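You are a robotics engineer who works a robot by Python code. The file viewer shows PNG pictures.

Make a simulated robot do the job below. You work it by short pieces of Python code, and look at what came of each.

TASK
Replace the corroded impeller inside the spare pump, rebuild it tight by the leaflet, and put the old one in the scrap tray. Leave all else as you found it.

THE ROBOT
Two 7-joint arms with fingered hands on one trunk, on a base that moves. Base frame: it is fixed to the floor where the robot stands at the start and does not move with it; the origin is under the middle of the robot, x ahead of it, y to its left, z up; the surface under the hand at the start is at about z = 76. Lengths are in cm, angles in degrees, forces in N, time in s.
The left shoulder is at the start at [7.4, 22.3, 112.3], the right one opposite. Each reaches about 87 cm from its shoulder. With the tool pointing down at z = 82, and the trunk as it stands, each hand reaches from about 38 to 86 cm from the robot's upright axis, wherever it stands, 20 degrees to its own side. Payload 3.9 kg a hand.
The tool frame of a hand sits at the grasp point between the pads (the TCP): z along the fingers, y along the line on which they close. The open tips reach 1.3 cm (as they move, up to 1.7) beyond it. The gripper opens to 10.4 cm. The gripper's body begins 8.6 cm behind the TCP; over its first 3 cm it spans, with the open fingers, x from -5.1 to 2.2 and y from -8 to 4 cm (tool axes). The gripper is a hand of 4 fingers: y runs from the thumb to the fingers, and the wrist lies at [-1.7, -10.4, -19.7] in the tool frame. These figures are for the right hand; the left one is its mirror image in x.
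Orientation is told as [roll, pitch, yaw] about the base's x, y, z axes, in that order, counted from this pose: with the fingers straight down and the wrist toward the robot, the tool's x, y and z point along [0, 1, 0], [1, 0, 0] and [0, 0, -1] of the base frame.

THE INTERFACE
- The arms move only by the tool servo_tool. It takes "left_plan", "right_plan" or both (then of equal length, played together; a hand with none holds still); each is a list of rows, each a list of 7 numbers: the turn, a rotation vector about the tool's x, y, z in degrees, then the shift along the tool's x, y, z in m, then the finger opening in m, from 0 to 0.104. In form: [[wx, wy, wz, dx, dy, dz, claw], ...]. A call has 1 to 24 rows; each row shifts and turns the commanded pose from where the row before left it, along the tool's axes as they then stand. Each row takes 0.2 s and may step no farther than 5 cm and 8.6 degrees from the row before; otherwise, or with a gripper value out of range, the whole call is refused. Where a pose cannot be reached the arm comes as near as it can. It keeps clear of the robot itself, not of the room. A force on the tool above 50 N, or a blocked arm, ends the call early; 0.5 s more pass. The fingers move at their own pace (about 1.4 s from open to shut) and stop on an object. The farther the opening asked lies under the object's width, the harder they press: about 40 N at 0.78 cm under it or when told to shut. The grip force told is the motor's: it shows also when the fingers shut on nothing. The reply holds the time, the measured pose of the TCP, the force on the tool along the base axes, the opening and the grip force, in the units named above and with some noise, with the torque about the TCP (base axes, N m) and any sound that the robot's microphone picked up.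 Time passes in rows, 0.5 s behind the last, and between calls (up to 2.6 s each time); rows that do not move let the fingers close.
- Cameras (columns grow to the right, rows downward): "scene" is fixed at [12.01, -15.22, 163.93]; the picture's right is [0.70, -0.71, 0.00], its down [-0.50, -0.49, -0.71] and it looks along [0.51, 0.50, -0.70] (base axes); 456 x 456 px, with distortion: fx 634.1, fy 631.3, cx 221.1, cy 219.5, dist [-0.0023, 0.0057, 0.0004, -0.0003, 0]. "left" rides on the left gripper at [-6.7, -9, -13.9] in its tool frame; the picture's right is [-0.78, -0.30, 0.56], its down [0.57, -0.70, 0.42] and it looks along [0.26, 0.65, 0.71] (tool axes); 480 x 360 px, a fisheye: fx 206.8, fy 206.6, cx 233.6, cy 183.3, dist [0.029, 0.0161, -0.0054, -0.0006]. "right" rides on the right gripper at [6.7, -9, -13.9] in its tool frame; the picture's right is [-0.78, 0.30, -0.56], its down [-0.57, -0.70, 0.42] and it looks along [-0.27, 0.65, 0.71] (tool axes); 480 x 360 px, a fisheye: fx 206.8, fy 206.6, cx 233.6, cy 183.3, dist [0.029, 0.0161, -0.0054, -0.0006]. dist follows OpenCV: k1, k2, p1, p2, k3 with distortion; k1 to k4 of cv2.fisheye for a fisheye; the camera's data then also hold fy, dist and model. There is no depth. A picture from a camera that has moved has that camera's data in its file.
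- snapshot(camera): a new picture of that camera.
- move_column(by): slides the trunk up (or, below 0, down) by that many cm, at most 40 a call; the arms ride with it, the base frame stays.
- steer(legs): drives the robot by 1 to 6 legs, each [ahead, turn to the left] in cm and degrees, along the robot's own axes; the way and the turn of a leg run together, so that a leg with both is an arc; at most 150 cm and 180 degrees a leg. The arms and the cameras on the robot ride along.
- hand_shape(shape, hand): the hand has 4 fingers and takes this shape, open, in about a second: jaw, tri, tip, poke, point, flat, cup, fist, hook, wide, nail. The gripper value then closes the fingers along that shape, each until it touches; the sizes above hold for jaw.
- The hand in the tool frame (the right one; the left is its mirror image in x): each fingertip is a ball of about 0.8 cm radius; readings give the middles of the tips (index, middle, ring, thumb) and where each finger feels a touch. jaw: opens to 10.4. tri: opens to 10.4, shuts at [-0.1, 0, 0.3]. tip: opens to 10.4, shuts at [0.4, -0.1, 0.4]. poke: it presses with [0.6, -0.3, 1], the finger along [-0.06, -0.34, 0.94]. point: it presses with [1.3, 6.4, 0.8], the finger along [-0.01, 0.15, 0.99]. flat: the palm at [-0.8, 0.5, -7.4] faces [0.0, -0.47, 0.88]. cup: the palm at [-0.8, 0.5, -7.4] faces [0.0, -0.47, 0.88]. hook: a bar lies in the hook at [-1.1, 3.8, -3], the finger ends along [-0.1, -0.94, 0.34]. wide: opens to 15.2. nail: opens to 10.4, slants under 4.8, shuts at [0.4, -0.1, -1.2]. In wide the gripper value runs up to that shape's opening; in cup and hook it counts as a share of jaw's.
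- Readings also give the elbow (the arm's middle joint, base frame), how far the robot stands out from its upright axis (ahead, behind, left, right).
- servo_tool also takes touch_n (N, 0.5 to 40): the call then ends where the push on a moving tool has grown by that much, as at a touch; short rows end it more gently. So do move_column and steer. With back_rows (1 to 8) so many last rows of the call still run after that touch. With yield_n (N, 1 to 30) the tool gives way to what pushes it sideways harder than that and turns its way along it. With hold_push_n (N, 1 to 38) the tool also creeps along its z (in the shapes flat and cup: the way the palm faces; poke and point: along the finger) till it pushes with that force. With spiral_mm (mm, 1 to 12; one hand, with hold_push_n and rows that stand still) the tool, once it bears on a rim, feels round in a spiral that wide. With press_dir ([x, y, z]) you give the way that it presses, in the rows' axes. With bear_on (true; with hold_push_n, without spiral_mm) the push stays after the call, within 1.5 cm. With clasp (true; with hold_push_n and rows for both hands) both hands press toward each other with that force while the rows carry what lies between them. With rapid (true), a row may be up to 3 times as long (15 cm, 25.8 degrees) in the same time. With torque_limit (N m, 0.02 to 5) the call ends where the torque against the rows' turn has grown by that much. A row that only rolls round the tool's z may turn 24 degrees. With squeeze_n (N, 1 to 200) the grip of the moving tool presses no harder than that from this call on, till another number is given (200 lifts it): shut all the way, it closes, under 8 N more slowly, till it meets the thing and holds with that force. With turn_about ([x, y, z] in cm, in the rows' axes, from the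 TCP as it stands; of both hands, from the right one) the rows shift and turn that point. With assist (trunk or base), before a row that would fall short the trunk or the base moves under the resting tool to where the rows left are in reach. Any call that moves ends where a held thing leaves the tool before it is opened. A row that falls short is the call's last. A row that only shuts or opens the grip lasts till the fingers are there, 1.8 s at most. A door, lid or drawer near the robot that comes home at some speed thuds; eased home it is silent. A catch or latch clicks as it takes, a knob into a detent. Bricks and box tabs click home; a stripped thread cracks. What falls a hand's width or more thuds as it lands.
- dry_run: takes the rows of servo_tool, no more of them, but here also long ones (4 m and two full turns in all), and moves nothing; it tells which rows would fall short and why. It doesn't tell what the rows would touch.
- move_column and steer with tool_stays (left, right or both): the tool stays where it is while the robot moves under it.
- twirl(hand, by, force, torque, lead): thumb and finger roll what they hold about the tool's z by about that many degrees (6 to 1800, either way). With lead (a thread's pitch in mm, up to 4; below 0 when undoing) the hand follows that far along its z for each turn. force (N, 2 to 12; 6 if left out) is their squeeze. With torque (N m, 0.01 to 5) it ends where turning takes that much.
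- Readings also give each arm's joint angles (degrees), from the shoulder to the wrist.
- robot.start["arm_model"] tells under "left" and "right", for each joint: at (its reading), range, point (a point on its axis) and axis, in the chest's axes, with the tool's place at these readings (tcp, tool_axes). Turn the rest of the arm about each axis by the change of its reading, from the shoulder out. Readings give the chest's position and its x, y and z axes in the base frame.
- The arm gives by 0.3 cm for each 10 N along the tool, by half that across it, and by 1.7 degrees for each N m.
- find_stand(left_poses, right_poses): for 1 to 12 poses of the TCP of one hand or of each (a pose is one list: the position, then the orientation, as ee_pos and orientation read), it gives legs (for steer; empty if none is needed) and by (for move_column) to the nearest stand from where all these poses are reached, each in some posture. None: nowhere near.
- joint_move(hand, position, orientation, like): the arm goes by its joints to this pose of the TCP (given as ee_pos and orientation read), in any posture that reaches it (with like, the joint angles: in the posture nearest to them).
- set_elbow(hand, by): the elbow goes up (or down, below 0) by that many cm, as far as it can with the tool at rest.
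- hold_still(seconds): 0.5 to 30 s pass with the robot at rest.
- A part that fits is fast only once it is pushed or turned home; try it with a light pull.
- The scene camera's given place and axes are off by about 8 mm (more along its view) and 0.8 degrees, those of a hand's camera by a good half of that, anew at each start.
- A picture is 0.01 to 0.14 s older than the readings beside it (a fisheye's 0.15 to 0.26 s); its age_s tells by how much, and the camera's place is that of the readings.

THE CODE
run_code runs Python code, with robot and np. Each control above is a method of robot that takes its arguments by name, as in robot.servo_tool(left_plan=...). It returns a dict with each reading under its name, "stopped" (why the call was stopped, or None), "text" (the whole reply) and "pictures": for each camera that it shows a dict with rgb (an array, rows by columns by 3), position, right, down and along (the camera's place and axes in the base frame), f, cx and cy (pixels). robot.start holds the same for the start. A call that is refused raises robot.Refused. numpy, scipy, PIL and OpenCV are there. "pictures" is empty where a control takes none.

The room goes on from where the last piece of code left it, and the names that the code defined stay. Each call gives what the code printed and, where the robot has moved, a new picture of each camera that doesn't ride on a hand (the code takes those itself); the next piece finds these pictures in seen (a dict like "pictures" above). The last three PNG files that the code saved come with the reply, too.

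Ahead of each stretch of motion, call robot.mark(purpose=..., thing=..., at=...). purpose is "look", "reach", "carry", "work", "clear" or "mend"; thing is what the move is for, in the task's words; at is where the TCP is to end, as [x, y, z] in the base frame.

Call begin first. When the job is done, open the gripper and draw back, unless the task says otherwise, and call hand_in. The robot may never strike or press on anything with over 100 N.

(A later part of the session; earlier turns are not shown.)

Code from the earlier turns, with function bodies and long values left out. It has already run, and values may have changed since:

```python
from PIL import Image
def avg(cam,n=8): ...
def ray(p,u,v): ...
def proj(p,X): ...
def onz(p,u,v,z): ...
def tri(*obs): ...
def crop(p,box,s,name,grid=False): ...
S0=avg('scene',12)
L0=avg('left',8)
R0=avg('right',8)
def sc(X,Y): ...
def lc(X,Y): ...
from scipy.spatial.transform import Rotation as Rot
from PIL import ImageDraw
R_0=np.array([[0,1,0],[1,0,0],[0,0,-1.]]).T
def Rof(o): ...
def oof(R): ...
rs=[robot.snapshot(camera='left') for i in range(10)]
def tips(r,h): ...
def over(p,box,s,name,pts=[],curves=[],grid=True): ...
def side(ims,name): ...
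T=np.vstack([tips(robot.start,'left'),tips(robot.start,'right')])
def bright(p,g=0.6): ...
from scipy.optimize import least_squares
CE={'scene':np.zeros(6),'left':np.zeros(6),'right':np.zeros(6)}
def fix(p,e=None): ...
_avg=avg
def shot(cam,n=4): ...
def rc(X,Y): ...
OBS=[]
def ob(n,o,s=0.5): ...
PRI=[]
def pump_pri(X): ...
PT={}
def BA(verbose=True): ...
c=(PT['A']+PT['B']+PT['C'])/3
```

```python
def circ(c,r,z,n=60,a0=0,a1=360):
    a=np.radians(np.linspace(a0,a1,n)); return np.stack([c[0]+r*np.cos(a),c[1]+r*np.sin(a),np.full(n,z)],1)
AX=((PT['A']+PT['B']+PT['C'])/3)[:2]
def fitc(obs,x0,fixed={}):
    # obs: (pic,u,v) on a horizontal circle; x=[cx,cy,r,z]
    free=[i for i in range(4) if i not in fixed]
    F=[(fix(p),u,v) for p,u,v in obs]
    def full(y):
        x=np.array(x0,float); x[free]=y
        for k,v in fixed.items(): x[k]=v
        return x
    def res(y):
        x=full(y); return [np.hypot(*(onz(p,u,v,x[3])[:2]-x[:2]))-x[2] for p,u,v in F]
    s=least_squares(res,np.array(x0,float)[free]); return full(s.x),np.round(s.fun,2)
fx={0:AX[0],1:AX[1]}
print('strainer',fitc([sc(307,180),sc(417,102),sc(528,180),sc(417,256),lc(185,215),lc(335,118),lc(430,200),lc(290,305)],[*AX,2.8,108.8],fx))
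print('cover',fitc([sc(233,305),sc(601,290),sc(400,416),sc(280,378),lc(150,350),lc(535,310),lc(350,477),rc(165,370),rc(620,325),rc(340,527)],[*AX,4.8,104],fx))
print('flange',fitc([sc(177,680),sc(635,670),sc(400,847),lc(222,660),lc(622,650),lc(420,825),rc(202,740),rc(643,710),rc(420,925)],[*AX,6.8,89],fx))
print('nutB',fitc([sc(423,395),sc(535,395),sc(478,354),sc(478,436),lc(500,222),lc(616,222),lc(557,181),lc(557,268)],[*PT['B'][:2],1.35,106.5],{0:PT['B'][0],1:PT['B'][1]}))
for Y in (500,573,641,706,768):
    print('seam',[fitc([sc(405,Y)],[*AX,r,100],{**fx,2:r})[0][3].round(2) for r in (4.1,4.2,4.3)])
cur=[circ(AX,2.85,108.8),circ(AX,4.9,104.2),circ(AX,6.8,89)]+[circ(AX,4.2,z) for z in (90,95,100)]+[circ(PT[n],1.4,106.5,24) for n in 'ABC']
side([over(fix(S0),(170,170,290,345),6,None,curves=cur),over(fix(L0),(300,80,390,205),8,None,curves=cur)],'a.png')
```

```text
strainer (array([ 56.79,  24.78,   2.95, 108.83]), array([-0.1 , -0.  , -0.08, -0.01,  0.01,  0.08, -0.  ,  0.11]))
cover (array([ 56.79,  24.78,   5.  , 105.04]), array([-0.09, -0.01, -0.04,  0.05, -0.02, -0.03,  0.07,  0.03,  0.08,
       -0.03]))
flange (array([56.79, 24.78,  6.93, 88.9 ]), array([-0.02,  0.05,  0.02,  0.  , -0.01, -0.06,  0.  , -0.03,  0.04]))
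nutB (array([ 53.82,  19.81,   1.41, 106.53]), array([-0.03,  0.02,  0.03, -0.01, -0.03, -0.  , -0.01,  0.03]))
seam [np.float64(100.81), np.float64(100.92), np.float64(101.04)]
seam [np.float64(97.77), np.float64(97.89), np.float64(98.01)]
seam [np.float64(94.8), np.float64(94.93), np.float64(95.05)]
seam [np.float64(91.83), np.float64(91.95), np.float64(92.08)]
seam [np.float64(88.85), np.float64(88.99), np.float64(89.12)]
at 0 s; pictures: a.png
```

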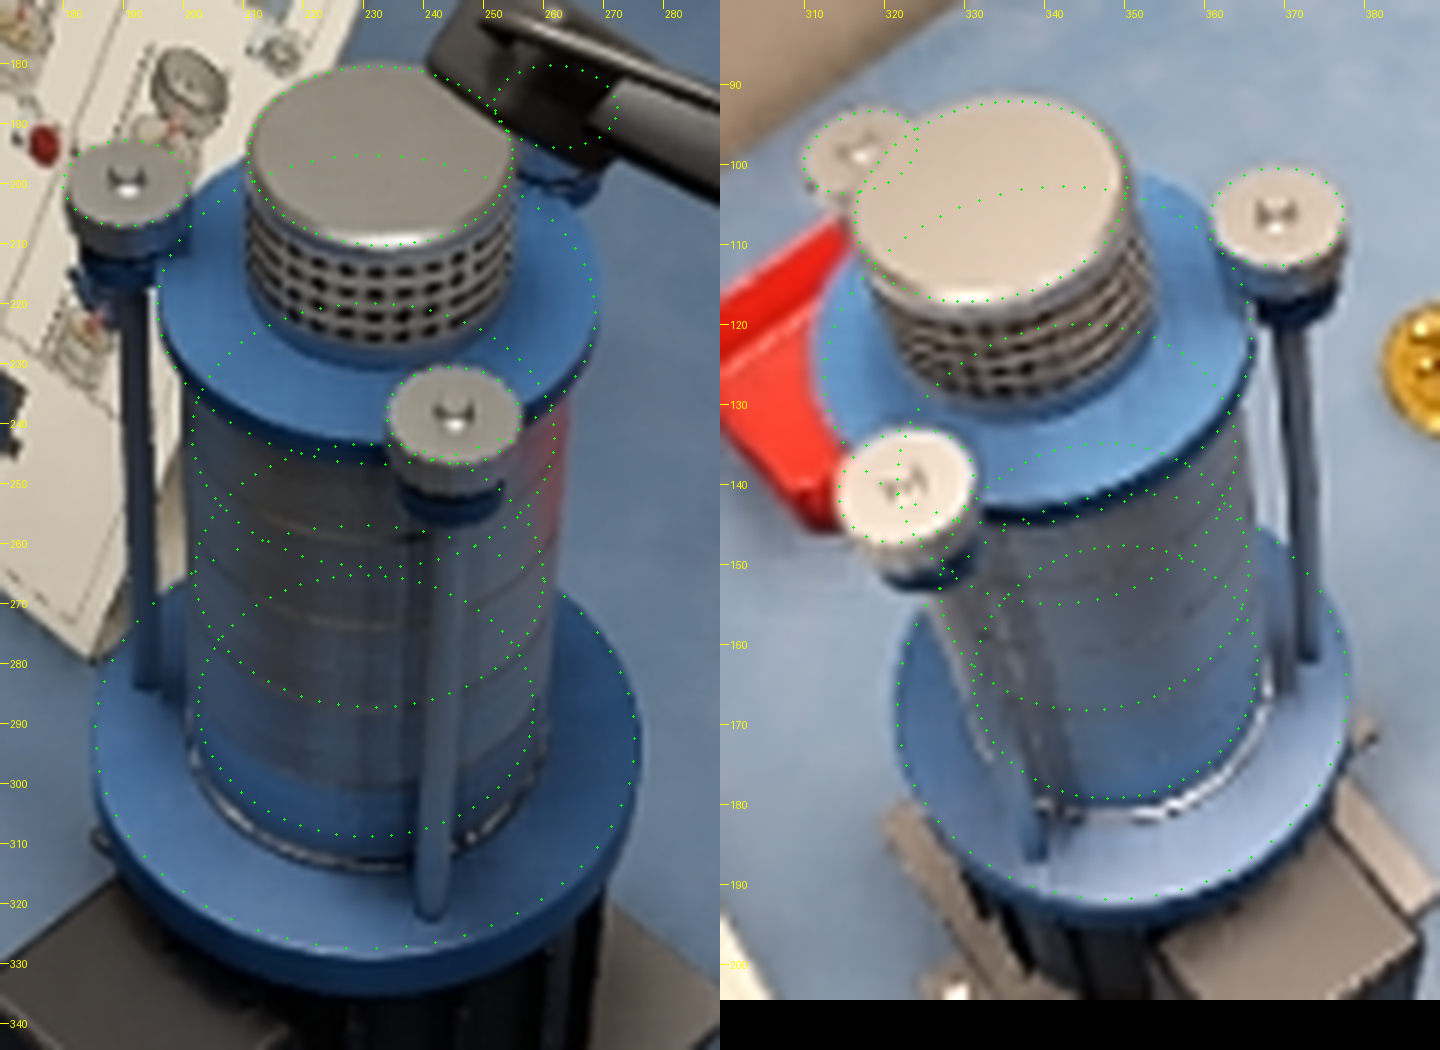

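```python
LAST=robot.start
CMD={h:[np.array(robot.start[h+'_ee_pos'],float),Rof([0,0,0]),0.104] for h in ('left','right')}
def asR(o):
    if o is None: return None
    o=np.array(o,float)
    return o if o.shape==(3,3) else (Rof([0,0,float(o)]) if o.ndim==0 else Rof(o))
def rows_from(h,poses,start=None):
    p,R,g=start or CMD[h]; rows=[]
    for p2,R2,g2 in poses:
        w=np.degrees(Rot.from_matrix(R.T@R2).as_rotvec()); d=R.T@(p2-p)/100
        rows.append([*map(float,w),*map(float,d),float(g2)]); p,R=p2,R2
    return rows
def path(h,wps,v=3.0,w=6.0,blend=2.0,n=None,start=None,ease=True):
    # wps: (pos, orientation or None, opening cm or None); smooth corners, eased ends
    p,R,g=start or CMD[h]; Ps=[np.array(p,float)];Rs=[R];Gs=[g]
    for wp in wps:
        wp=list(wp)+[None]*(3-len(wp))
        Ps.append(np.array(wp[0],float)); Rs.append(Rs[-1] if wp[1] is None else asR(wp[1])); Gs.append(Gs[-1] if wp[2] is None else wp[2]/100)
    rv=[Rot.from_matrix(Ri@Rs[0].T).as_rotvec() for Ri in Rs]
    L=[max(np.linalg.norm(Ps[i+1]-Ps[i]),np.degrees(np.linalg.norm(rv[i+1]-rv[i]))*v/w,1e-6) for i in range(len(wps))]
    s=np.concatenate([[0],np.cumsum(L)]); Q=np.hstack([np.array(Ps),np.array(rv),np.array(Gs)[:,None]])
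    def lin(x): return np.array([np.interp(x,s,Q[:,k]) for k in range(7)])
    def at(x):
        b=min(blend,x,s[-1]-x)
        return lin(x) if b<1e-6 else np.mean([lin(x+t) for t in np.linspace(-b,b,11)],0)
    if n is None: n=max(1,int(np.ceil(s[-1]/v+(1.2 if ease else 0)-1e-6)))
    wt=np.ones(n)
    if ease and n>=3: wt[0]=.5; wt[-1]=.3
    if ease and n>=6: wt[-2]=.75
    out=[]
    for x in np.cumsum(wt)/wt.sum()*s[-1]:
        q=at(min(x,s[-1])); out.append((q[:3],Rot.from_rotvec(q[3:6]).as_matrix()@Rs[0],float(q[6])))
    return out
def show(r,h):
    print(h,'t',r.get('time'),'stop:',r['stopped'],'pos',r[h+'_ee_pos'],'ori',r[h+'_orientation'],'F',r[h+'_wrist_force'],'T',r[h+'_wrist_torque'],'w',r[h+'_grip_width'],'gf',r[h+'_gripper_force'],'| cmd',CMD[h][0])
    std=('time','left_','right_','trunk travel','robot x','stands out','chest ')
    for l in r['text'].split('\n'):
        if l.strip() and (not l.startswith(std) or (l.startswith(h) and ('touch' in l or 'mean' in l))): print('   >',l)
def sync(r,h):
    CMD[h][0]=np.array(r[h+'_ee_pos'],float); CMD[h][1]=Rof(r[h+'_orientation'])
def run(h,poses,quiet=False,**kw):
    global LAST
    rows=rows_from(h,poses)
    for i in range(0,len(rows),24):
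        r=robot.servo_tool(**{h+'_plan':rows[i:i+24]},**kw); LAST=r
        j=min(i+24,len(rows))-1
        CMD[h]=[poses[j][0].copy(),poses[j][1].copy(),poses[j][2]]
        if r['stopped'] or 'hold_push_n' in kw or 'yield_n' in kw:
            sync(r,h)
            if r['stopped']: break
    if not quiet: show(r,h)
    return r
def go(h,wps,v=3.0,w=6.0,blend=2.0,n=None,ease=True,hold=0,**kw):
    ps=path(h,wps,v,w,blend,n,ease=ease); return run(h,ps+[ps[-1]]*hold,**kw)
def dry(h,wps,**kw):
    r=robot.dry_run(**{h+'_plan':rows_from(h,path(h,wps,**kw))}); print(r['text']); return r
def grip(h,cm,n=1,**kw):
    return run(h,[(CMD[h][0],CMD[h][1],cm/100)]*n,**kw)
r=dry('left',[([*AX,113],33,7.6)])
print(r.keys())
for wp in [([*AX,108],33),([*AX,116],33),([*AX,102],33),([*AX,108],-30),([62.6,24.7,107],60),([62.6,24.7,107],-60),([45,60,77],33),([42,45,77],33),([52,72,77],33),([45,45,77],-30),([82,20,82],0),([82,20,82],-30)]:
    print(wp,end=' '); dry('left',[wp],n=3,ease=False)
```

```text
every row is in reach
left fingertips at the last pose, as now bent (base frame): [[62.4, 26.9, 112.8], [61.2, 28.9, 112.7], [59.9, 30.9, 113.1], [51.7, 21.5, 113.0]]
dict_keys(['stopped', 'text', 'every row is in reach', 'left fingertips at the last pose, as now bent (base frame)', 'pictures'])
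([np.float64(56.79058503828279), np.float64(24.779351961307707), 108], 33) every row is in reach
left fingertips at the last pose, as now bent (base frame): [[62.4, 26.9, 107.8], [61.2, 28.9, 107.7], [59.9, 30.9, 108.1], [51.7, 21.5, 108.0]]
([np.float64(56.79058503828279), np.float64(24.779351961307707), 116], 33) every row is in reach
left fingertips at the last pose, as now bent (base frame): [[62.4, 26.9, 115.8], [61.2, 28.9, 115.7], [59.9, 30.9, 116.1], [51.7, 21.5, 116.0]]
([np.float64(56.79058503828279), np.float64(24.779351961307707), 102], 33) every row is in reach
left fingertips at the last pose, as now bent (base frame): [[62.4, 26.9, 101.8], [61.2, 28.9, 101.7], [59.9, 30.9, 102.1], [51.7, 21.5, 102.0]]
([np.float64(56.79058503828279), np.float64(24.779351961307707), 108], -30) every row is in reach
left fingertips at the last pose, as now bent (base frame): [[61.3, 20.7, 107.8], [62.5, 22.7, 107.7], [63.7, 24.8, 108.1], [51.6, 27.7, 108.0]]
([62.6, 24.7, 107], 60) every row is in reach
left fingertips at the last pose, as now bent (base frame): [[66.5, 29.1, 106.8], [64.6, 30.4, 106.7], [62.5, 31.6, 107.1], [59.6, 19.4, 107.0]]
([62.6, 24.7, 107], -60) every row is in reach
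left fingertips at the last pose, as now bent (base frame): [[64.5, 18.9, 106.8], [66.5, 20.0, 106.7], [68.6, 21.2, 107.1], [59.6, 29.8, 107.0]]
([45, 60, 77], 33) every row is in reach
left fingertips at the last pose, as now bent (base frame): [[50.6, 62.1, 76.8], [49.4, 64.1, 76.7], [48.1, 66.1, 77.1], [39.9, 56.7, 77.0]]
([42, 45, 77], 33) every row is in reach
left fingertips at the last pose, as now bent (base frame): [[47.6, 47.1, 76.8], [46.4, 49.1, 76.7], [45.1, 51.1, 77.1], [36.9, 41.7, 77.0]]
([52, 72, 77], 33) every row is in reach
left fingertips at the last pose, as now bent (base frame): [[57.6, 74.1, 76.8], [56.4, 76.1, 76.7], [55.1, 78.1, 77.1], [46.9, 68.7, 77.0]]
([45, 45, 77], -30) every row is in reach
left fingertips at the last pose, as now bent (base frame): [[49.5, 41.0, 76.8], [50.7, 42.9, 76.7], [51.9, 45.0, 77.1], [39.8, 47.9, 77.0]]
([82, 20, 82], 0) every row is in reach
left fingertips at the last pose, as now bent (base frame): [[87.9, 18.7, 81.7], [88.0, 21.0, 81.6], [88.0, 23.4, 82.0], [76.0, 19.9, 81.9]]
([82, 20, 82], -30) left hand would fall short: row 3 (row 3: the arm is stretched; short by 2.1 cm and 1.0 degrees; no clear posture reaches the last pose from here; it does with the base 10.0 cm ahead and 0.0 to the left; it does with the tool turned by [8.0, -29.0, 0.0] degrees about the base axes; with assist the robot looks for a place from which the rows are in reach)
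left fingertips at the last pose, as now bent (base frame): [[86.5, 15.9, 81.7], [87.7, 17.9, 81.6], [88.9, 20.0, 82.0], [76.8, 22.9, 81.9]]
at 0 s; pictures: scene
```

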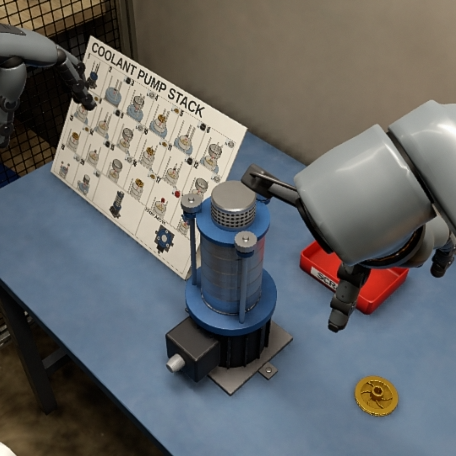

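```python
robot.mark(purpose='reach',thing='strainer on the spare pump',at=[*map(float,AX),107.9])
r=robot.hand_shape(shape='tri',hand='left'); print(r['text'])
r=go('left',[([*(AX+[-1,1.3]),115],33,7.6),([*AX,112],35,7.4)])
print(r['text'])
L1=shot('left'); S1=shot('scene'); R1=shot('right')
side([over(fix(L1),(120,60,420,360),3,None,pts=tips(r,'left'),curves=cur),over(fix(R1),(0,0,200,260),3.5,None,pts=tips(r,'left'),curves=cur)],'a.png')
Image.fromarray(L1['rgb']).resize((960,720),Image.LANCZOS).save('b.png')
```

```text
time: 0.9
left_ee_pos: [42.46, 43.36, 118.93]
left_orientation: [0.0, 0.1, 0.0]
left_wrist_force: [-1.4, 0.5, 0.6]
left_wrist_torque: [0.0, -0.01, 0.03]
left_grip_width: 10.37
left_gripper_force: 0.1
left_shape: tri
left_fingertips: [[-1.24, 5.83, 0.3], [1.05, 6.02, 0.39], [3.03, -0.75, -4.78], [0.01, -5.97, 0.09]]
left_joint angles: [11.4, 81.1, 41.7, 118.6, 88.5, -107.9, 26.0]
left_elbow: [11.75, 50.95, 110.23]
right_ee_pos: [50.6, 0.39, 116.93]
right_orientation: [0.0, -0.1, 0.0]
right_wrist_force: [0.7, -0.1, -0.2]
right_wrist_torque: [0.03, -0.01, 0.02]
right_grip_width: 10.33
right_gripper_force: 0.0
right_shape: jaw
right_fingertips: [[1.27, 5.79, 0.24], [-1.08, 5.94, 0.33], [-3.51, 5.95, 0.04], [0.03, -5.94, 0.09]]
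right_joint angles: [101.2, 50.8, -54.0, 95.5, -103.0, 100.0, -116.3]
right_elbow: [33.77, -33.19, 125.1]
trunk travel left (down, up): [-57.5, 36.5]
robot x, y, heading: [-0.13, -0.41, -0.1]
stands out: [58.3, 23.5, 57.9, 40.2]
chest position: [0.0, 0.17, 112.19]
chest axes: [[1.0, 0.0, -0.0001], [0.0, 1.0, -0.0001], [0.0001, 0.0001, 1.0]]
left t 3.4 stop: None pos [56.53, 24.49, 111.88] ori [0.0, 0.0, 35.1] F [0.1, 0.2, -0.7] T [0.03, -0.03, -0.02] w 7.44 gf 0.0 | cmd [ 56.79  24.78 112.  ]
   > left joints allow a turn about the tool's z of: [120.0, -20.0]
time: 3.4
left_ee_pos: [56.53, 24.49, 111.88]
left_orientation: [0.0, 0.0, 35.1]
left_wrist_force: [0.1, 0.2, -0.7]
left_wrist_torque: [0.03, -0.03, -0.02]
left_grip_width: 7.44
left_gripper_force: 0.0
left_shape: tri
left_fingertips: [[-1.05, 4.42, 0.35], [1.04, 4.51, 0.37], [2.96, -0.72, -5.38], [-0.05, -4.51, 0.37]]
left_joint angles: [-26.7, 145.5, 43.8, 111.8, 99.3, -70.0, 88.6]
left_elbow: [16.92, 37.77, 134.4]
right_ee_pos: [50.62, 0.39, 116.91]
right_orientation: [0.0, -0.1, 0.0]
right_wrist_force: [0.1, 0.1, -0.1]
right_wrist_torque: [-0.01, -0.02, 0.02]
right_grip_width: 10.33
right_gripper_force: 0.0
right_shape: jaw
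right_fingertips: [[1.27, 5.79, 0.24], [-1.08, 5.94, 0.33], [-3.57, 6.0, -0.04], [0.03, -5.94, 0.09]]
right_joint angles: [101.2, 50.7, -54.1, 95.5, -103.1, 100.0, -116.4]
right_elbow: [33.22, -33.02, 125.12]
left joints allow a turn about the tool's z of: [120.0, -20.0]
trunk travel left (down, up): [-57.5, 36.5]
robot x, y, heading: [-0.13, -0.41, -0.1]
stands out: [62.7, 23.5, 45.6, 40.2]
chest position: [0.01, 0.15, 112.19]
chest axes: [[1.0, -0.0001, -0.0001], [0.0001, 1.0, 0.0], [0.0001, 0.0, 1.0]]
at 3 s; pictures: scene, a.png, b.png
```

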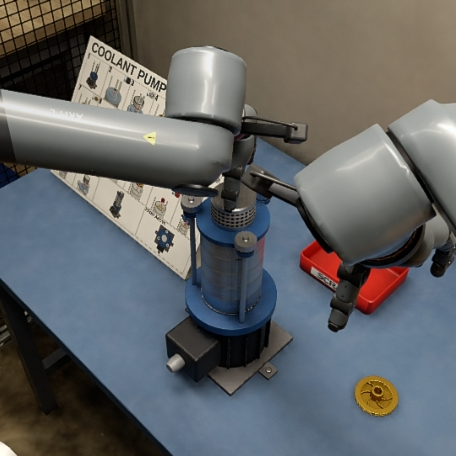

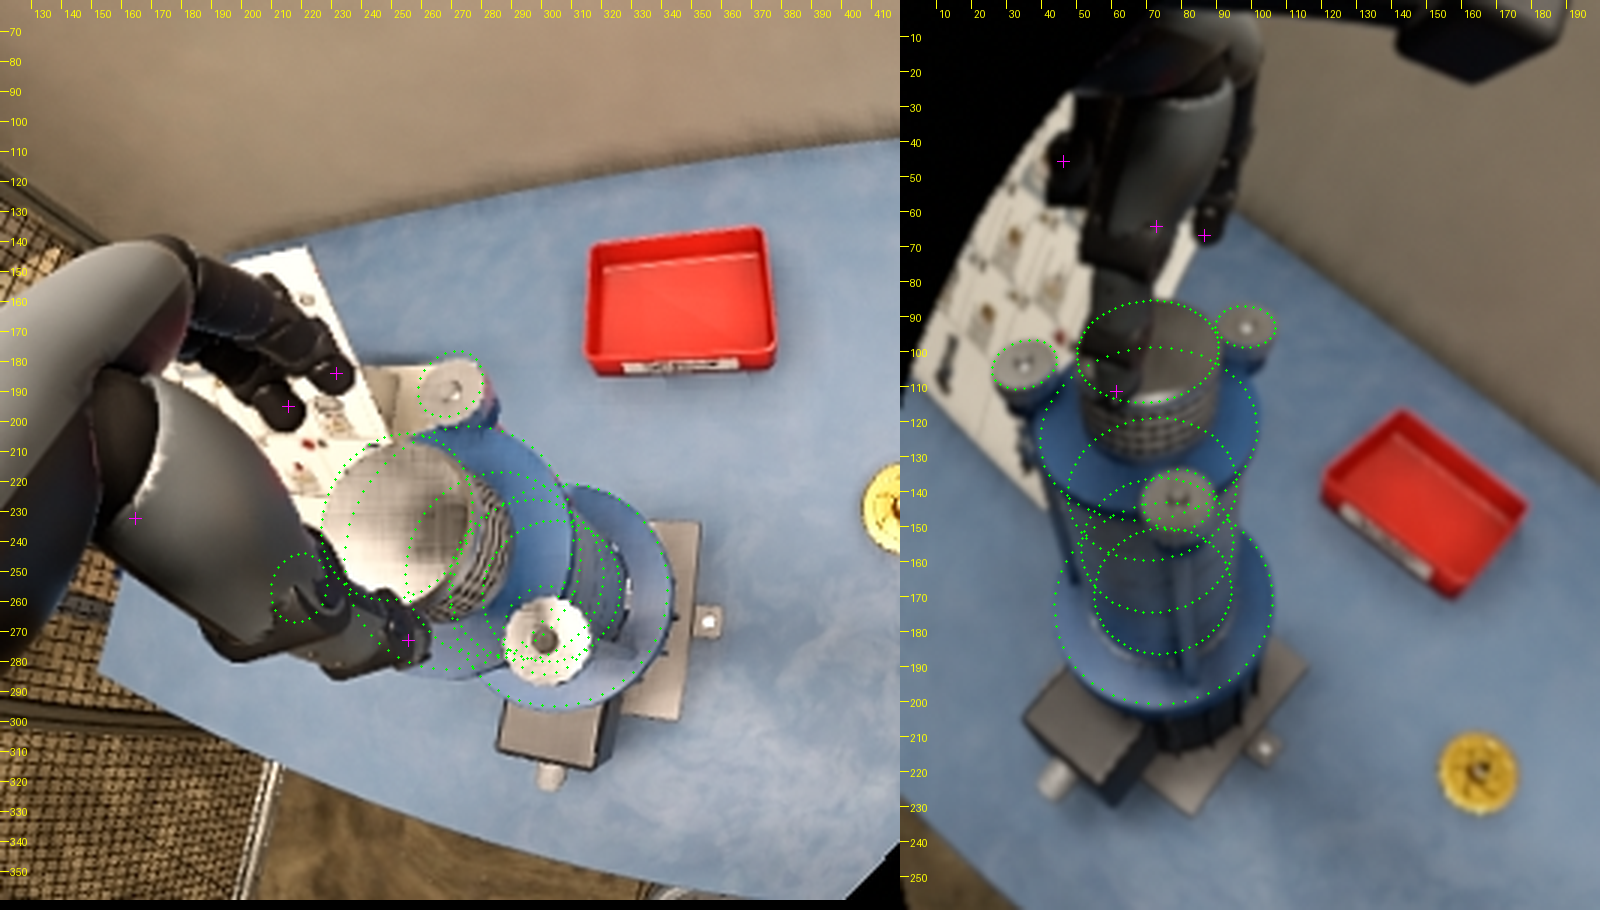

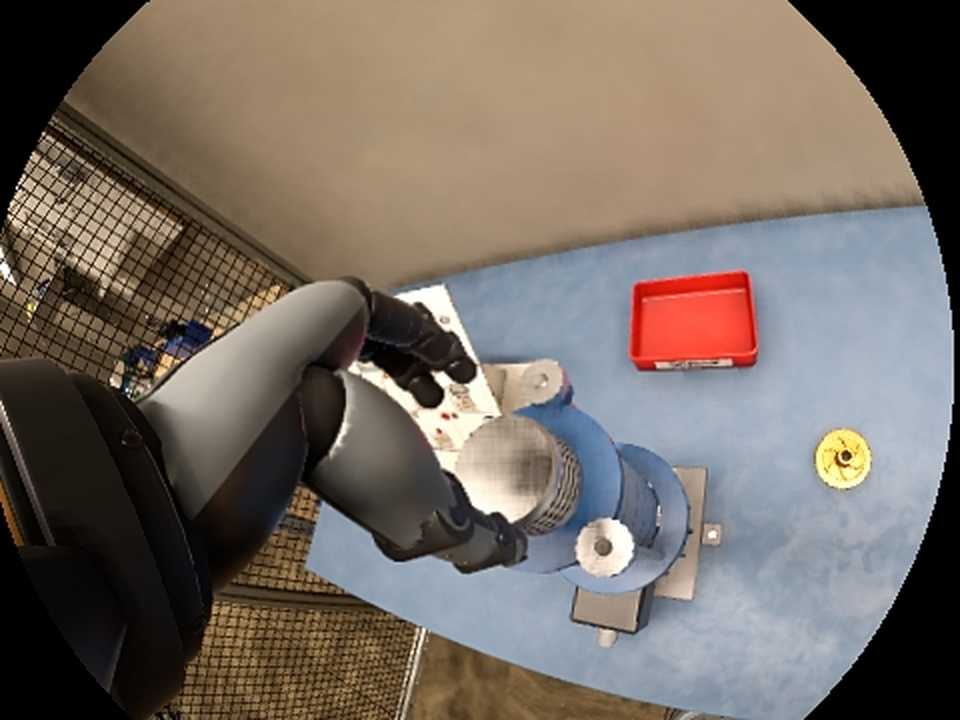

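```python
print(L1['position'],robot.snapshot(camera='left')['pictures']['left']['position'])
R=Rof(r['left_orientation']); print(R.T@(L1['position']-np.array(r['left_ee_pos'])))
print(Rof(robot.start['left_orientation']).T@(L0['position']-np.array(robot.start['left_ee_pos'])))
AM=robot.start['arm_model']
def FK(h,q,chest=np.array([0,0.15,112.19])):
    m=AM[h]; R=np.eye(3); t=np.zeros(3); pts=[]
    for i in range(7):
        p=np.array(m['point'][i]); a=np.array(m['axis'][i]); a=a/np.linalg.norm(a)
        pts.append(R@p+t+chest)
        Ri=Rot.from_rotvec(a*np.radians(q[i]-m['at'][i])).as_matrix()
        t=t+R@(p-Ri@p); R=R@Ri
    return R@np.array(m['tcp'])+t+chest,R@np.array(m['tool_axes']).T,np.array(pts)
print(FK('left',r['left_joint angles']))
def IK(h,p,o,q0,dz=0):
    Rg=asR(o); rng=np.array(AM[h]['range']); mid=rng.mean(1); half=(rng[:,1]-rng[:,0])/2
    def res(q):
        a,Ra,_=FK(h,q,np.array([0,0.15,112.19+dz]))
        return np.concatenate([(a-p)*3,np.degrees(Rot.from_matrix(Ra@Rg.T).as_rotvec()),((q-mid)/half)**4*1.0])
    s=least_squares(res,np.clip(q0,rng[:,0]+1,rng[:,1]-1),bounds=(rng[:,0],rng[:,1]))
    return np.round(s.x).astype(int),round(float(np.linalg.norm(s.fun[:6])),2),int((half-abs(s.x-mid)).min()),FK(h,s.x,np.array([0,0.15,112.19+dz]))[2][3]
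q0=np.array(robot.start['left_joint angles'])
for dz in (0,10,20):
    print('dz',dz)
    for p,o in [([*AX,112],35),([*AX,102],35),([*AX,106],0),([*AX,106],-30),([62.6,24.7,106],-60),([62.6,24.7,106],60),([45,60,77],35),([42,42,77],35),([50,72,77],35),([45,45,77],-30)]:
        print('  ',np.array(p),o,IK('left',np.array(p),o,q0,dz))
over(fix(L1),(220,165,370,325),7,'a.png',pts=[PT[n] for n in ('A','B','C','S','tR','pNR','pFR','bNL','bNR')])
```

```text
[ 53.07  14.04 125.8 ] [ 53.07  14.04 125.8 ]
[ -6.56  -8.84 -13.92]
[ -6.69  -8.86 -13.95]
(array([ 56.62,  24.7 , 111.92]), array([[-0.57,  0.82,  0.  ],
       [ 0.82,  0.57, -0.  ],
       [-0.  ,  0.  , -1.  ]]), array([[  6.98,  15.49, 112.2 ],
       [  6.06,  22.38, 112.41],
       [  8.48,  27.46, 119.01],
       [ 16.76,  37.96, 134.49],
       [ 26.38,  32.06, 133.82],
       [ 47.05,  20.12, 131.56],
       [ 49.77,  22.01, 127.17]]))
dz 0
   [ 56.79  24.78 112.  ] 35 (array([-41, 140,  60, 111,  92, -78,  89]), 0.03, 7, array([ 18.4 ,  40.48, 131.43]))
   [ 56.79  24.78 102.  ] 35 (array([ 99,  84, -91, 126,  68, -83, 100]), 0.01, 17, array([ 22.85,  45.48, 123.95]))
   [ 56.79  24.78 106.  ] 0 (array([ 73,  91, -57, 125,  76, -71,  57]), 0.01, 18, array([ 19.24,  48.37, 120.24]))
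   [ 56.79  24.78 106.  ] -30 (array([ 59,  89, -39, 118,  94, -65,  17]), 0.0, 25, array([ 19.  ,  48.96, 117.69]))
   [ 62.6  24.7 106. ] -60 (array([ 69,  73, -44,  90, 110, -76, -26]), 0.0, 39, array([ 26.56,  45.  , 115.99]))
   [ 62.6  24.7 106. ] 60 (array([ 116,   66, -107,  103,   84,  -91,  115]), 0.01, 24, array([ 28.21,  38.06, 129.08]))
   [45 60 77] 35 (array([-15,  46,  17, 103,  30, -64,  32]), 0.0, 41, array([ 2.7 , 43.66, 92.77]))
   [42 42 77] 35 (array([-18,  17,   6, 128,  -1, -80,  34]), 0.01, 16, array([ 0.24, 31.13, 85.25]))
   [50 72 77] 35 (array([  6,  82, -26,  71,  67, -35,  34]), 0.0, 65, array([ 11.22,  50.78, 107.18]))
   [45 45 77] -30 (array([-19,  56,  13, 112,  75, -62, -28]), 0.0, 31, array([ 1.88, 46.67, 96.92]))
dz 10
   [ 56.79  24.78 112.  ] 35 (array([ 99,  84, -91, 126,  68, -83, 100]), 0.01, 17, array([ 22.85,  45.48, 133.95]))
   [ 56.79  24.78 102.  ] 35 (array([ 77,  80, -85, 126,  53, -81, 106]), 0.01, 17, array([ 24.47,  46.21, 127.93]))
   [ 56.79  24.78 106.  ] 0 (array([ 43,  82, -40, 127,  57, -71,  59]), 0.01, 17, array([ 19.64,  49.05, 121.65]))
   [ 56.79  24.78 106.  ] -30 (array([ 36,  81, -30, 121,  78, -61,  18]), 0.0, 23, array([ 18.61,  49.4 , 120.7 ]))
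   [ 62.6  24.7 106. ] -60 (array([ 55,  69, -40,  94, 101, -69, -28]), 0.0, 45, array([ 25.71,  45.59, 120.5 ]))
   [ 62.6  24.7 106. ] 60 (array([ 101,   65, -103,  106,   73,  -88,  122]), 0.01, 27, array([ 30.25,  39.28, 133.73]))
   [45 60 77] 35 (array([ -8,  29,  18,  90,  18, -56,  20]), 0.0, 52, array([ 5.58, 37.33, 97.28]))
   [42 42 77] 35 (array([-22,  23,  -2, 114,  -4, -62,  46]), 0.0, 29, array([-2.02, 33.35, 96.71]))
   [50 72 77] 35 (array([ 11,  58, -12,  53,  53, -36,  19]), 0.0, 50, array([ 14.34,  46.4 , 107.34]))
   [45 45 77] -30 (array([-15,  51,   3, 101,  71, -52, -36]), 0.0, 43, array([  3.01,  44.89, 104.15]))
dz 20
   [ 56.79  24.78 112.  ] 35 (array([ 77,  80, -85, 126,  53, -81, 106]), 0.01, 17, array([ 24.47,  46.21, 137.93]))
   [ 56.79  24.78 102.  ] 35 (array([ 57,  72, -78, 120,  37, -79, 108]), 0.0, 24, array([ 25.11,  45.98, 130.19]))
   [ 56.79  24.78 106.  ] 0 (array([ 29,  72, -41, 123,  40, -66,  59]), 0.0, 21, array([ 18.82,  48.23, 124.81]))
   [ 56.79  24.78 106.  ] -30 (array([ 25,  71, -31, 118,  63, -56,  16]), 0.0, 25, array([ 17.75,  48.44, 124.15]))
   [ 62.6  24.7 106. ] -60 (array([ 44,  63, -39,  92,  93, -63, -32]), 0.0, 51, array([ 25.07,  44.85, 125.18]))
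   [ 62.6  24.7 106. ] 60 (array([ 84,  61, -97, 104,  60, -86, 126]), 0.01, 29, array([ 31.83,  39.72, 136.63]))
   [45 60 77] 35 (array([ -4,  29,  11,  70,  17, -39,  23]), 0.0, 52, array([  7.68,  36.99, 107.05]))
   [42 42 77] 35 (array([-14,  52, -32,  96,  -7, -47,  89]), 0.0, 47, array([  2.74,  44.09, 113.24]))
   [50 72 77] 35 (array([ 30,  51, -52,  21,  91, -15,   2]), 4.33, 18, array([ 22.33,  41.98, 116.5 ]))
   [45 45 77] -30 (array([ -8,  42,  -3,  83,  71, -47, -49]), 0.0, 57, array([  5.92,  41.59, 110.37]))
at 3 s; pictures: a.png
```

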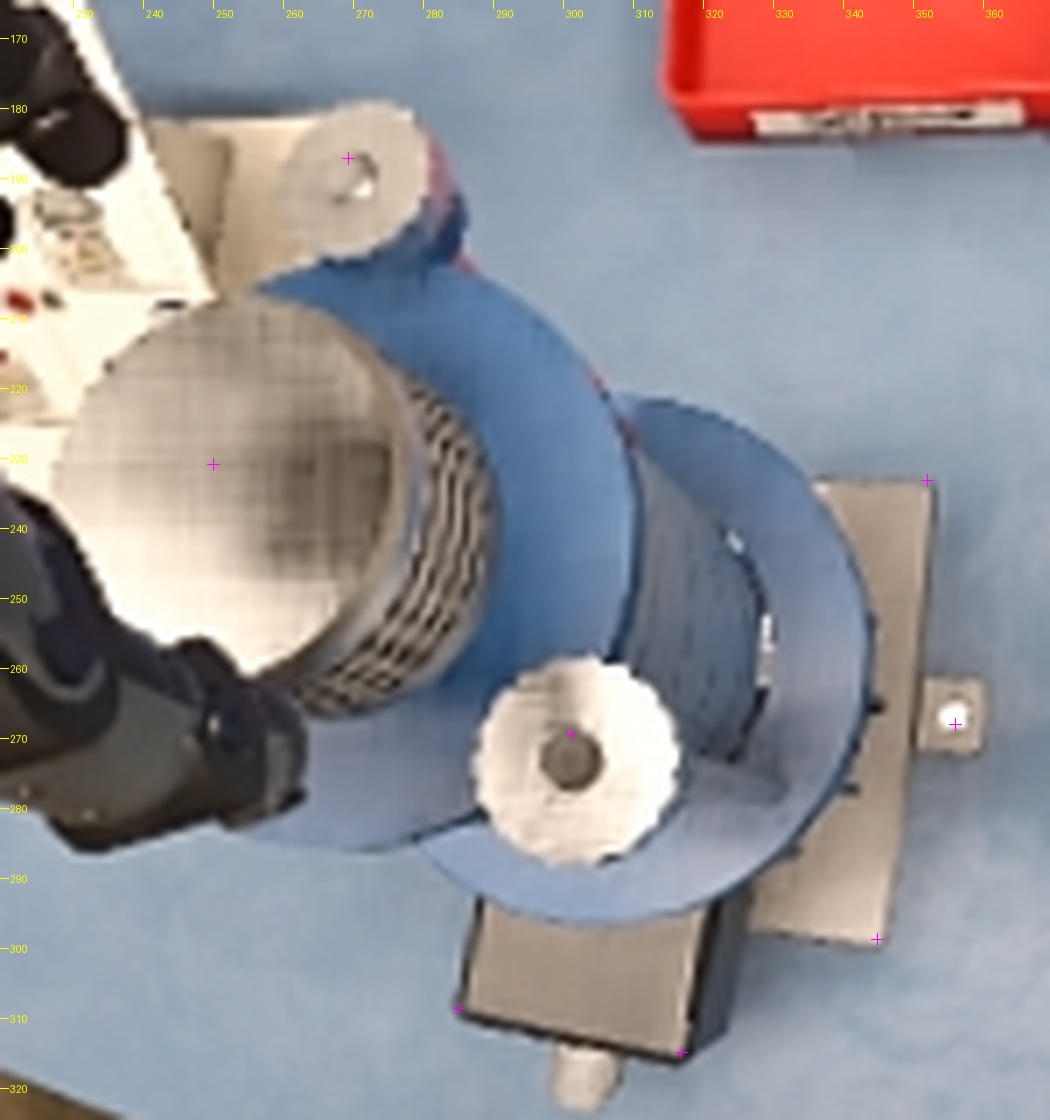

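```python
def px(p,box,s):
    return lambda X,Y:(p,box[0]+X/s-.5,box[1]+Y/s-.5)
f=px(L1,(220,165),7)
for n,o in [('B',f(572,760)),('C',f(353,177)),('tR',f(955,716)),('pFR',f(936,482)),('pNR',f(886,948)),('bNL',f(459,1018)),('bNR',f(685,1060))]: ob(n,o)
ob('hub',(L1,422.9,227.8),0.8)
OBS=[o for o in OBS if not (isinstance(o[0],str) and o[0]=='tR' and o[1] is L0)]
BA()
AX=((PT['A']+PT['B']+PT['C'])/3)[:2]; print(AX)
# TCP pose from the hand camera's pose
def camR(p):
    U,_,Vt=np.linalg.svd(np.array([p['right'],p['down'],p['along']]).T); return U@Vt
MT={}
for h,p in (('left',L0),('right',R0)):
    R=Rof(robot.start[h+'_orientation']); MT[h]=(R.T@camR(p),R.T@(p['position']-np.array(robot.start[h+'_ee_pos'])))
print(MT)
def tcp(p):
    Rm,t=MT[p['cam']]; R=camR(p)@Rm.T; return p['position']-R@t,R
def now(h):
    p=dict(robot.snapshot(camera=h)['pictures'][h]); p['cam']=h; return tcp(p)
a,R=now('left'); print(a,oof(R))
zt=PT['A'][2]
cur=[circ(AX,2.9,zt+2.3),circ(AX,5.0,zt-1.5),circ(AX,6.93,zt-17.6)]+[circ(PT[n],1.4,zt,24) for n in 'ABC']
over(fix(L1),(200,165,370,325),6,'a.png',pts=tips(r,'left'),curves=cur)
```

```text
rms 0.5512209944306796
scene [ 0.29 -0.37 -0.65 -0.7   0.88  0.18] [0.27 0.29 0.3  0.21 0.18 0.16]
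left [-0.11 -0.31 -0.16  0.13  0.27  0.13] [0.11 0.11 0.17 0.17 0.14 0.13]
right [ 0.21 -0.01 -0.01  0.18  0.22  0.11] [0.12 0.12 0.15 0.18 0.17 0.17]
A [ 53.92  29.63 106.67] [0.09 0.1  0.14]
B [ 53.71  19.67 106.68] [0.1  0.1  0.14]
C [ 62.44  24.46 106.67] [0.09 0.1  0.14]
S [ 56.68  24.58 109.01] [0.1  0.1  0.15]
bNL [46.38 27.95 85.07] [0.12 0.12 0.2 ]
bNR [46.36 21.48 85.07] [0.12 0.12 0.2 ]
fA [53.92 29.63 89.11] [0.1  0.1  0.21]
fB [53.73 19.66 89.11] [0.1  0.1  0.21]
hub [64.82  1.22 78.04] [0.18 0.15 0.34]
lBR [60.61 38.96 76.23] [0.32 0.28 0.55]
lTR [ 75.09  38.53 102.56] [0.37 0.25 0.35]
pFR [64.13 17.11 76.65] [0.15 0.14 0.28]
pNR [49.33 17.37 76.64] [0.14 0.13 0.28]
tR [56.63 15.94 76.8 ] [0.16 0.14 0.36]
trNL [77.62 26.63 79.56] [2.27 1.4  3.04]
trNR [77.51 11.36 79.05] [1.09 0.41 1.48]
[56.69 24.58]
{'left': (array([[-0.78,  0.57,  0.27],
       [-0.29, -0.7 ,  0.65],
       [ 0.56,  0.43,  0.71]]), array([ -6.69,  -8.86, -13.95])), 'right': (array([[-0.78, -0.57, -0.27],
       [ 0.3 , -0.7 ,  0.65],
       [-0.56,  0.42,  0.71]]), array([  6.74,  -9.03, -14.  ]))}
[ 56.51  24.57 111.82] [-0.1   0.06 34.92]
at 3 s; pictures: a.png
```

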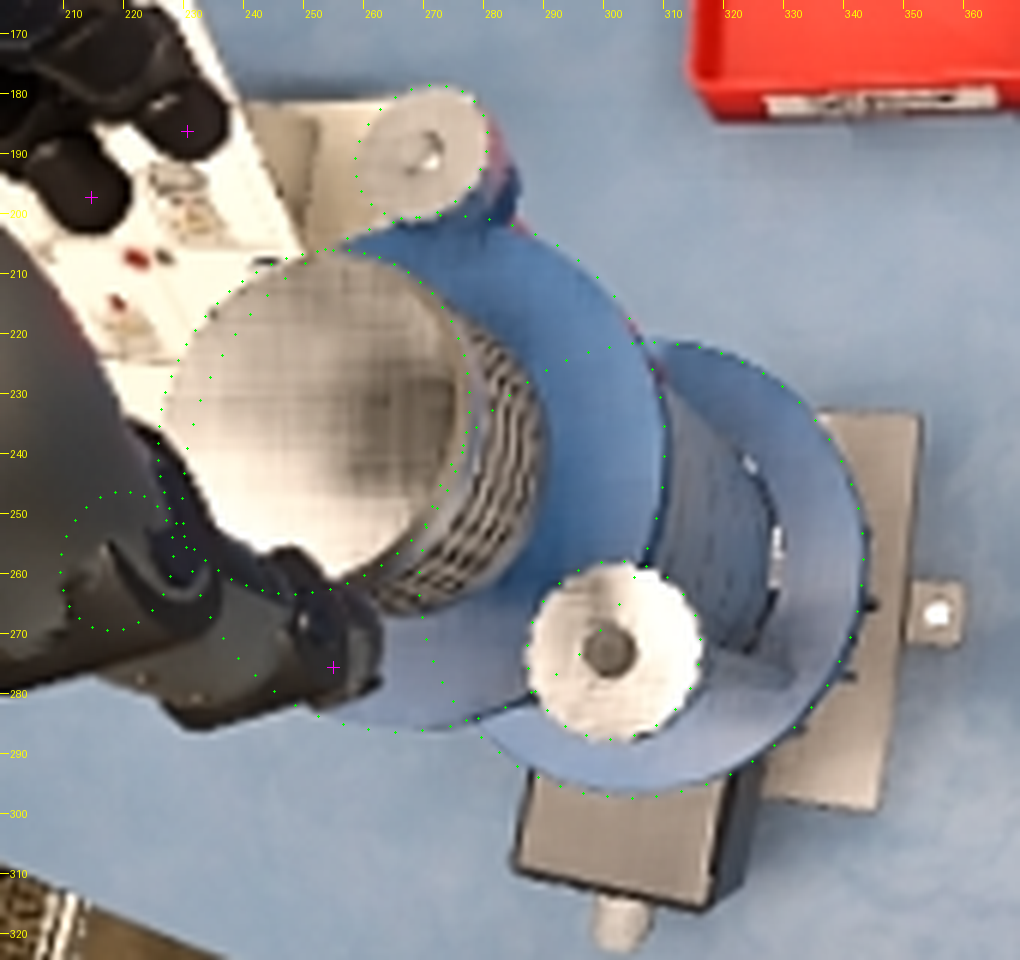

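```python
robot.mark(purpose='reach',thing='strainer on the spare pump',at=[*map(float,AX),108.0])
r=robot.move_column(by=12,tool_stays='both'); show(r,'left'); print(r['left_joint angles'],r['left_elbow'],r['right_ee_pos'],r['right_joint angles'],r['chest position'])
sync(r,'left'); sync(r,'right')
r=go('left',[([*AX,108.0],35,7.4)],v=1.5,touch_n=6)
print(r['left_joint angles'],r['left_elbow'],now('left')[0])
L2=shot('left')
over(fix(L2),(170,130,370,325),5,'a.png',pts=tips(r,'left'),curves=cur)
```

```text
left t 5.7 stop: None pos [56.49, 24.48, 111.87] ori [0.0, 0.0, 34.9] F [0.7, 0.2, 0.2] T [-0.03, 0.0, 0.04] w 7.38 gf 0.0 | cmd [ 56.79  24.78 112.  ]
[-37.6, 146.7, 39.2, 120.1, 83.6, -59.4, 104.0] [19.63, 38.13, 144.59] [50.62, 0.36, 116.9] [90.7, 51.9, -60.0, 106.9, -111.1, 91.8, -107.9] [-0.02, 0.09, 124.2]
left t 7.7 stop: None pos [56.81, 24.68, 107.91] ori [-0.1, 0.0, 34.9] F [1.3, 0.2, 0.3] T [-0.04, 0.0, 0.01] w 7.38 gf 0.2 | cmd [ 56.69  24.58 108.  ]
   > left joints allow a turn about the tool's z of: [60.0, -20.0]
[-47.8, 145.6, 43.8, 119.8, 75.3, -59.8, 108.3] [21.54, 38.84, 142.11] [ 56.74  24.53 108.13]
at 8 s; pictures: scene, a.png
```

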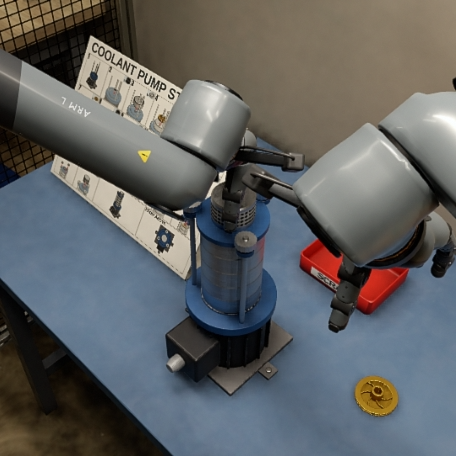

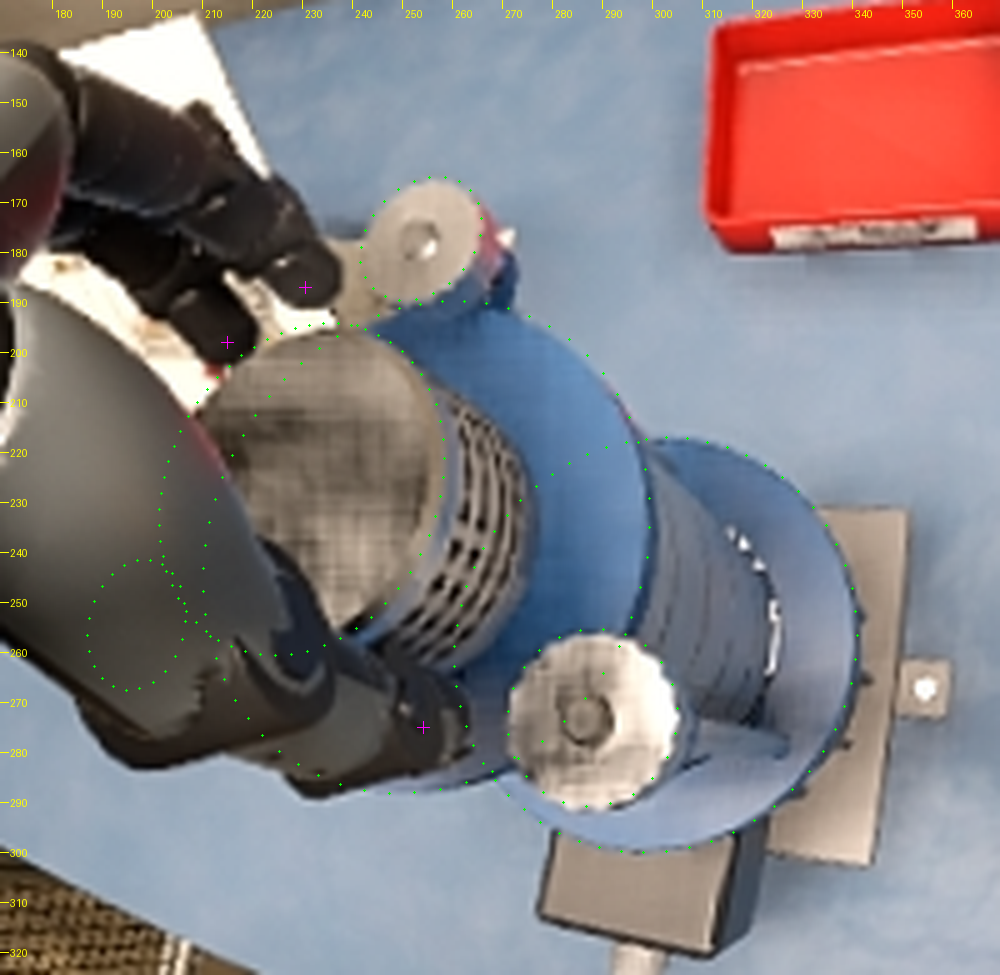

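```python
r=grip('left',0,squeeze_n=15); print(r['left_fingertips'])
print([l for l in r['text'].split('\n') if 'left' in l and 'joint' in l])
POS={'strainer_grip':now('left')}; print(POS['strainer_grip'][0])
robot.mark(purpose='work',thing='strainer on the spare pump',at=[*map(float,AX),110.5])
r=go('left',[([*AX,110.5],35,0)],v=0.5,ease=False,touch_n=9)
print(r['left_fingertips'],r['left_joint angles'])
L3=shot('left'); R3=shot('right')
side([over(fix(L3),(170,130,370,325),4,None,pts=tips(r,'left'),curves=cur),over(fix(R3),(10,40,130,200),5,None)],'a.png')
```

```text
left t 10.0 stop: None pos [56.98, 24.64, 108.02] ori [-0.1, 0.0, 34.9] F [2.1, -0.1, -0.3] T [0.02, -0.02, 0.01] w 5.0 gf 15.3 | cmd [ 56.69  24.58 108.  ]
   > left_mean force: [0.65, 0.37, -0.08]
   > left_touch: [[-0.75, 2.27, 0.41], [1.02, 2.47, 0.35], -, [0.12, -3.3, 0.28]]
   > left joints allow a turn about the tool's z of: [60.0, -20.0]
[[-0.87, 2.76, 0.29], [1.12, 2.91, 0.4], [3.04, -0.64, -5.93], [0.01, -3.91, 0.28]]
['left_joint angles: [-47.9, 145.6, 43.8, 119.8, 75.3, -59.7, 108.3]', "left joints allow a turn about the tool's z of: [60.0, -20.0]"]
[ 56.91  24.6  108.01]
left t 11.4 stop: None pos [56.93, 24.61, 110.63] ori [-0.1, 0.0, 34.9] F [-0.5, -0.4, -0.8] T [-0.01, -0.01, -0.04] w 4.91 gf 15.0 | cmd [ 56.69  24.58 110.5 ]
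   > left_touch: [[-0.75, 2.24, 0.46], [1.0, 2.33, 0.39], -, [0.07, -3.44, 0.29]]
   > left joints allow a turn about the tool's z of: [120.0, -20.0]
   > heard: pop
[[-0.91, 2.67, 0.37], [1.16, 2.84, 0.45], [3.0, -0.59, -6.35], [0.01, -4.02, 0.32]] [-44.9, 144.2, 45.0, 119.6, 78.9, -62.0, 105.0]
at 11 s; pictures: scene, a.png
```

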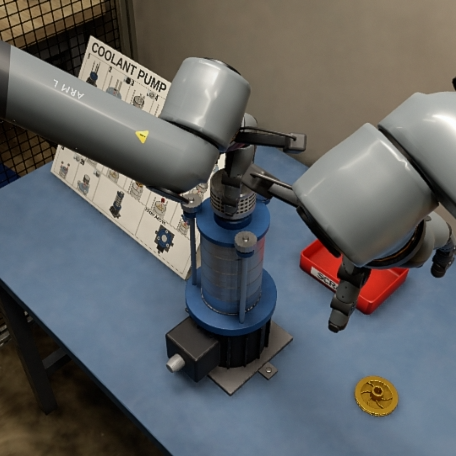

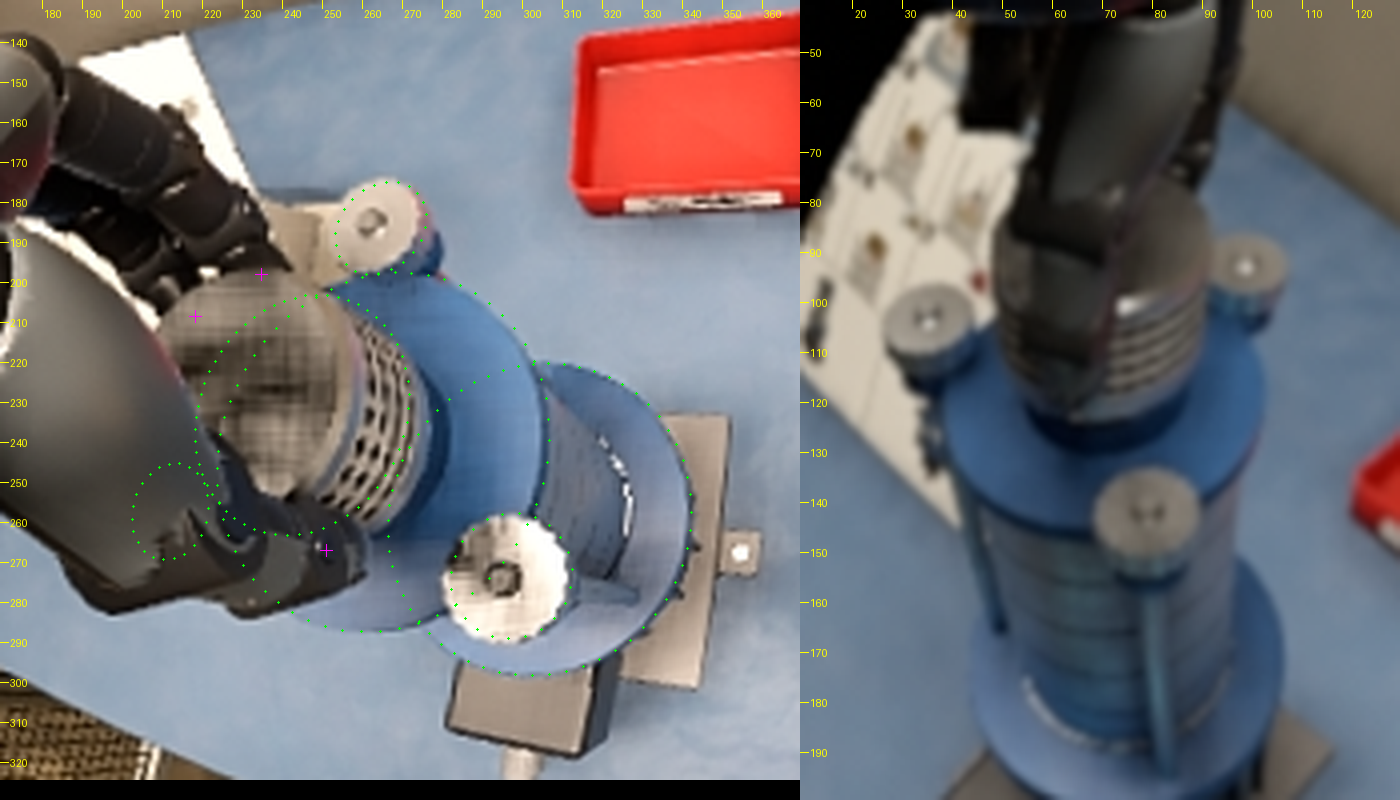

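```python
POS['strainer_tips']=np.array(r['left_fingertips'])
P_str=[51,70]
robot.mark(purpose='carry',thing='strainer',at=[*P_str,79.0])
r=go('left',[([*AX,113]),] if False else [([*AX,113],),([52,42,111],),([*P_str,88],),([*P_str,80.2],)],v=3.6,blend=4)
print(r['left_joint angles'],r['left_elbow'],r['left_fingertips'],now('left')[0])
L4=shot('left')
r=go('left',[([*P_str,78.2],)],v=0.3,ease=False,touch_n=2.5)
print(now('left')[0])
Image.fromarray(L4['rgb']).resize((1440,1080),Image.LANCZOS).save('b.png')
```

```text
left t 14.8 stop: None pos [51.2, 63.68, 93.21] ori [0.0, 0.1, 35.0] F [-0.8, 0.2, -1.2] T [0.0, -0.02, -0.04] w 4.87 gf 14.9 | cmd [51.  70.  80.2]
   > left_touch: [[-0.75, 2.2, 0.38], [1.05, 2.33, 0.37], -, [0.1, -3.43, 0.29]]
   > left hand out of reach, approached as far as the arm can: row 15 (row 15: joint 1 at its end (1 is at the shoulder); short by 1.8 cm and 0.0 degrees)
   > left joints allow a turn about the tool's z of: [0.0, -30.0]
[-66.1, 133.2, 6.0, 85.6, 48.8, -4.3, 105.2] [17.89, 45.87, 135.54] [[-0.91, 2.67, 0.37], [1.16, 2.84, 0.45], [2.99, -0.36, -6.54], [0.01, -4.02, 0.32]] [51.21 63.49 93.1 ]
left t 15.5 stop: None pos [50.89, 63.79, 92.9] ori [0.1, 0.0, 35.2] F [0.8, 1.2, -0.4] T [0.03, 0.01, 0.02] w 4.85 gf 14.7 | cmd [51.  70.  78.2]
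   > left_touch: [[-0.7, 2.16, 0.44], [0.95, 2.36, 0.44], -, [0.1, -3.34, 0.31]]
   > left hand out of reach, approached as far as the arm can: row 2 (row 2: joint 1 at its end (1 is at the shoulder); short by 0.3 cm and 0.0 degrees)
   > left joints allow a turn about the tool's z of: [0.0, -30.0]
[50.94 63.64 92.8 ]
at 15 s; pictures: scene, b.png
```

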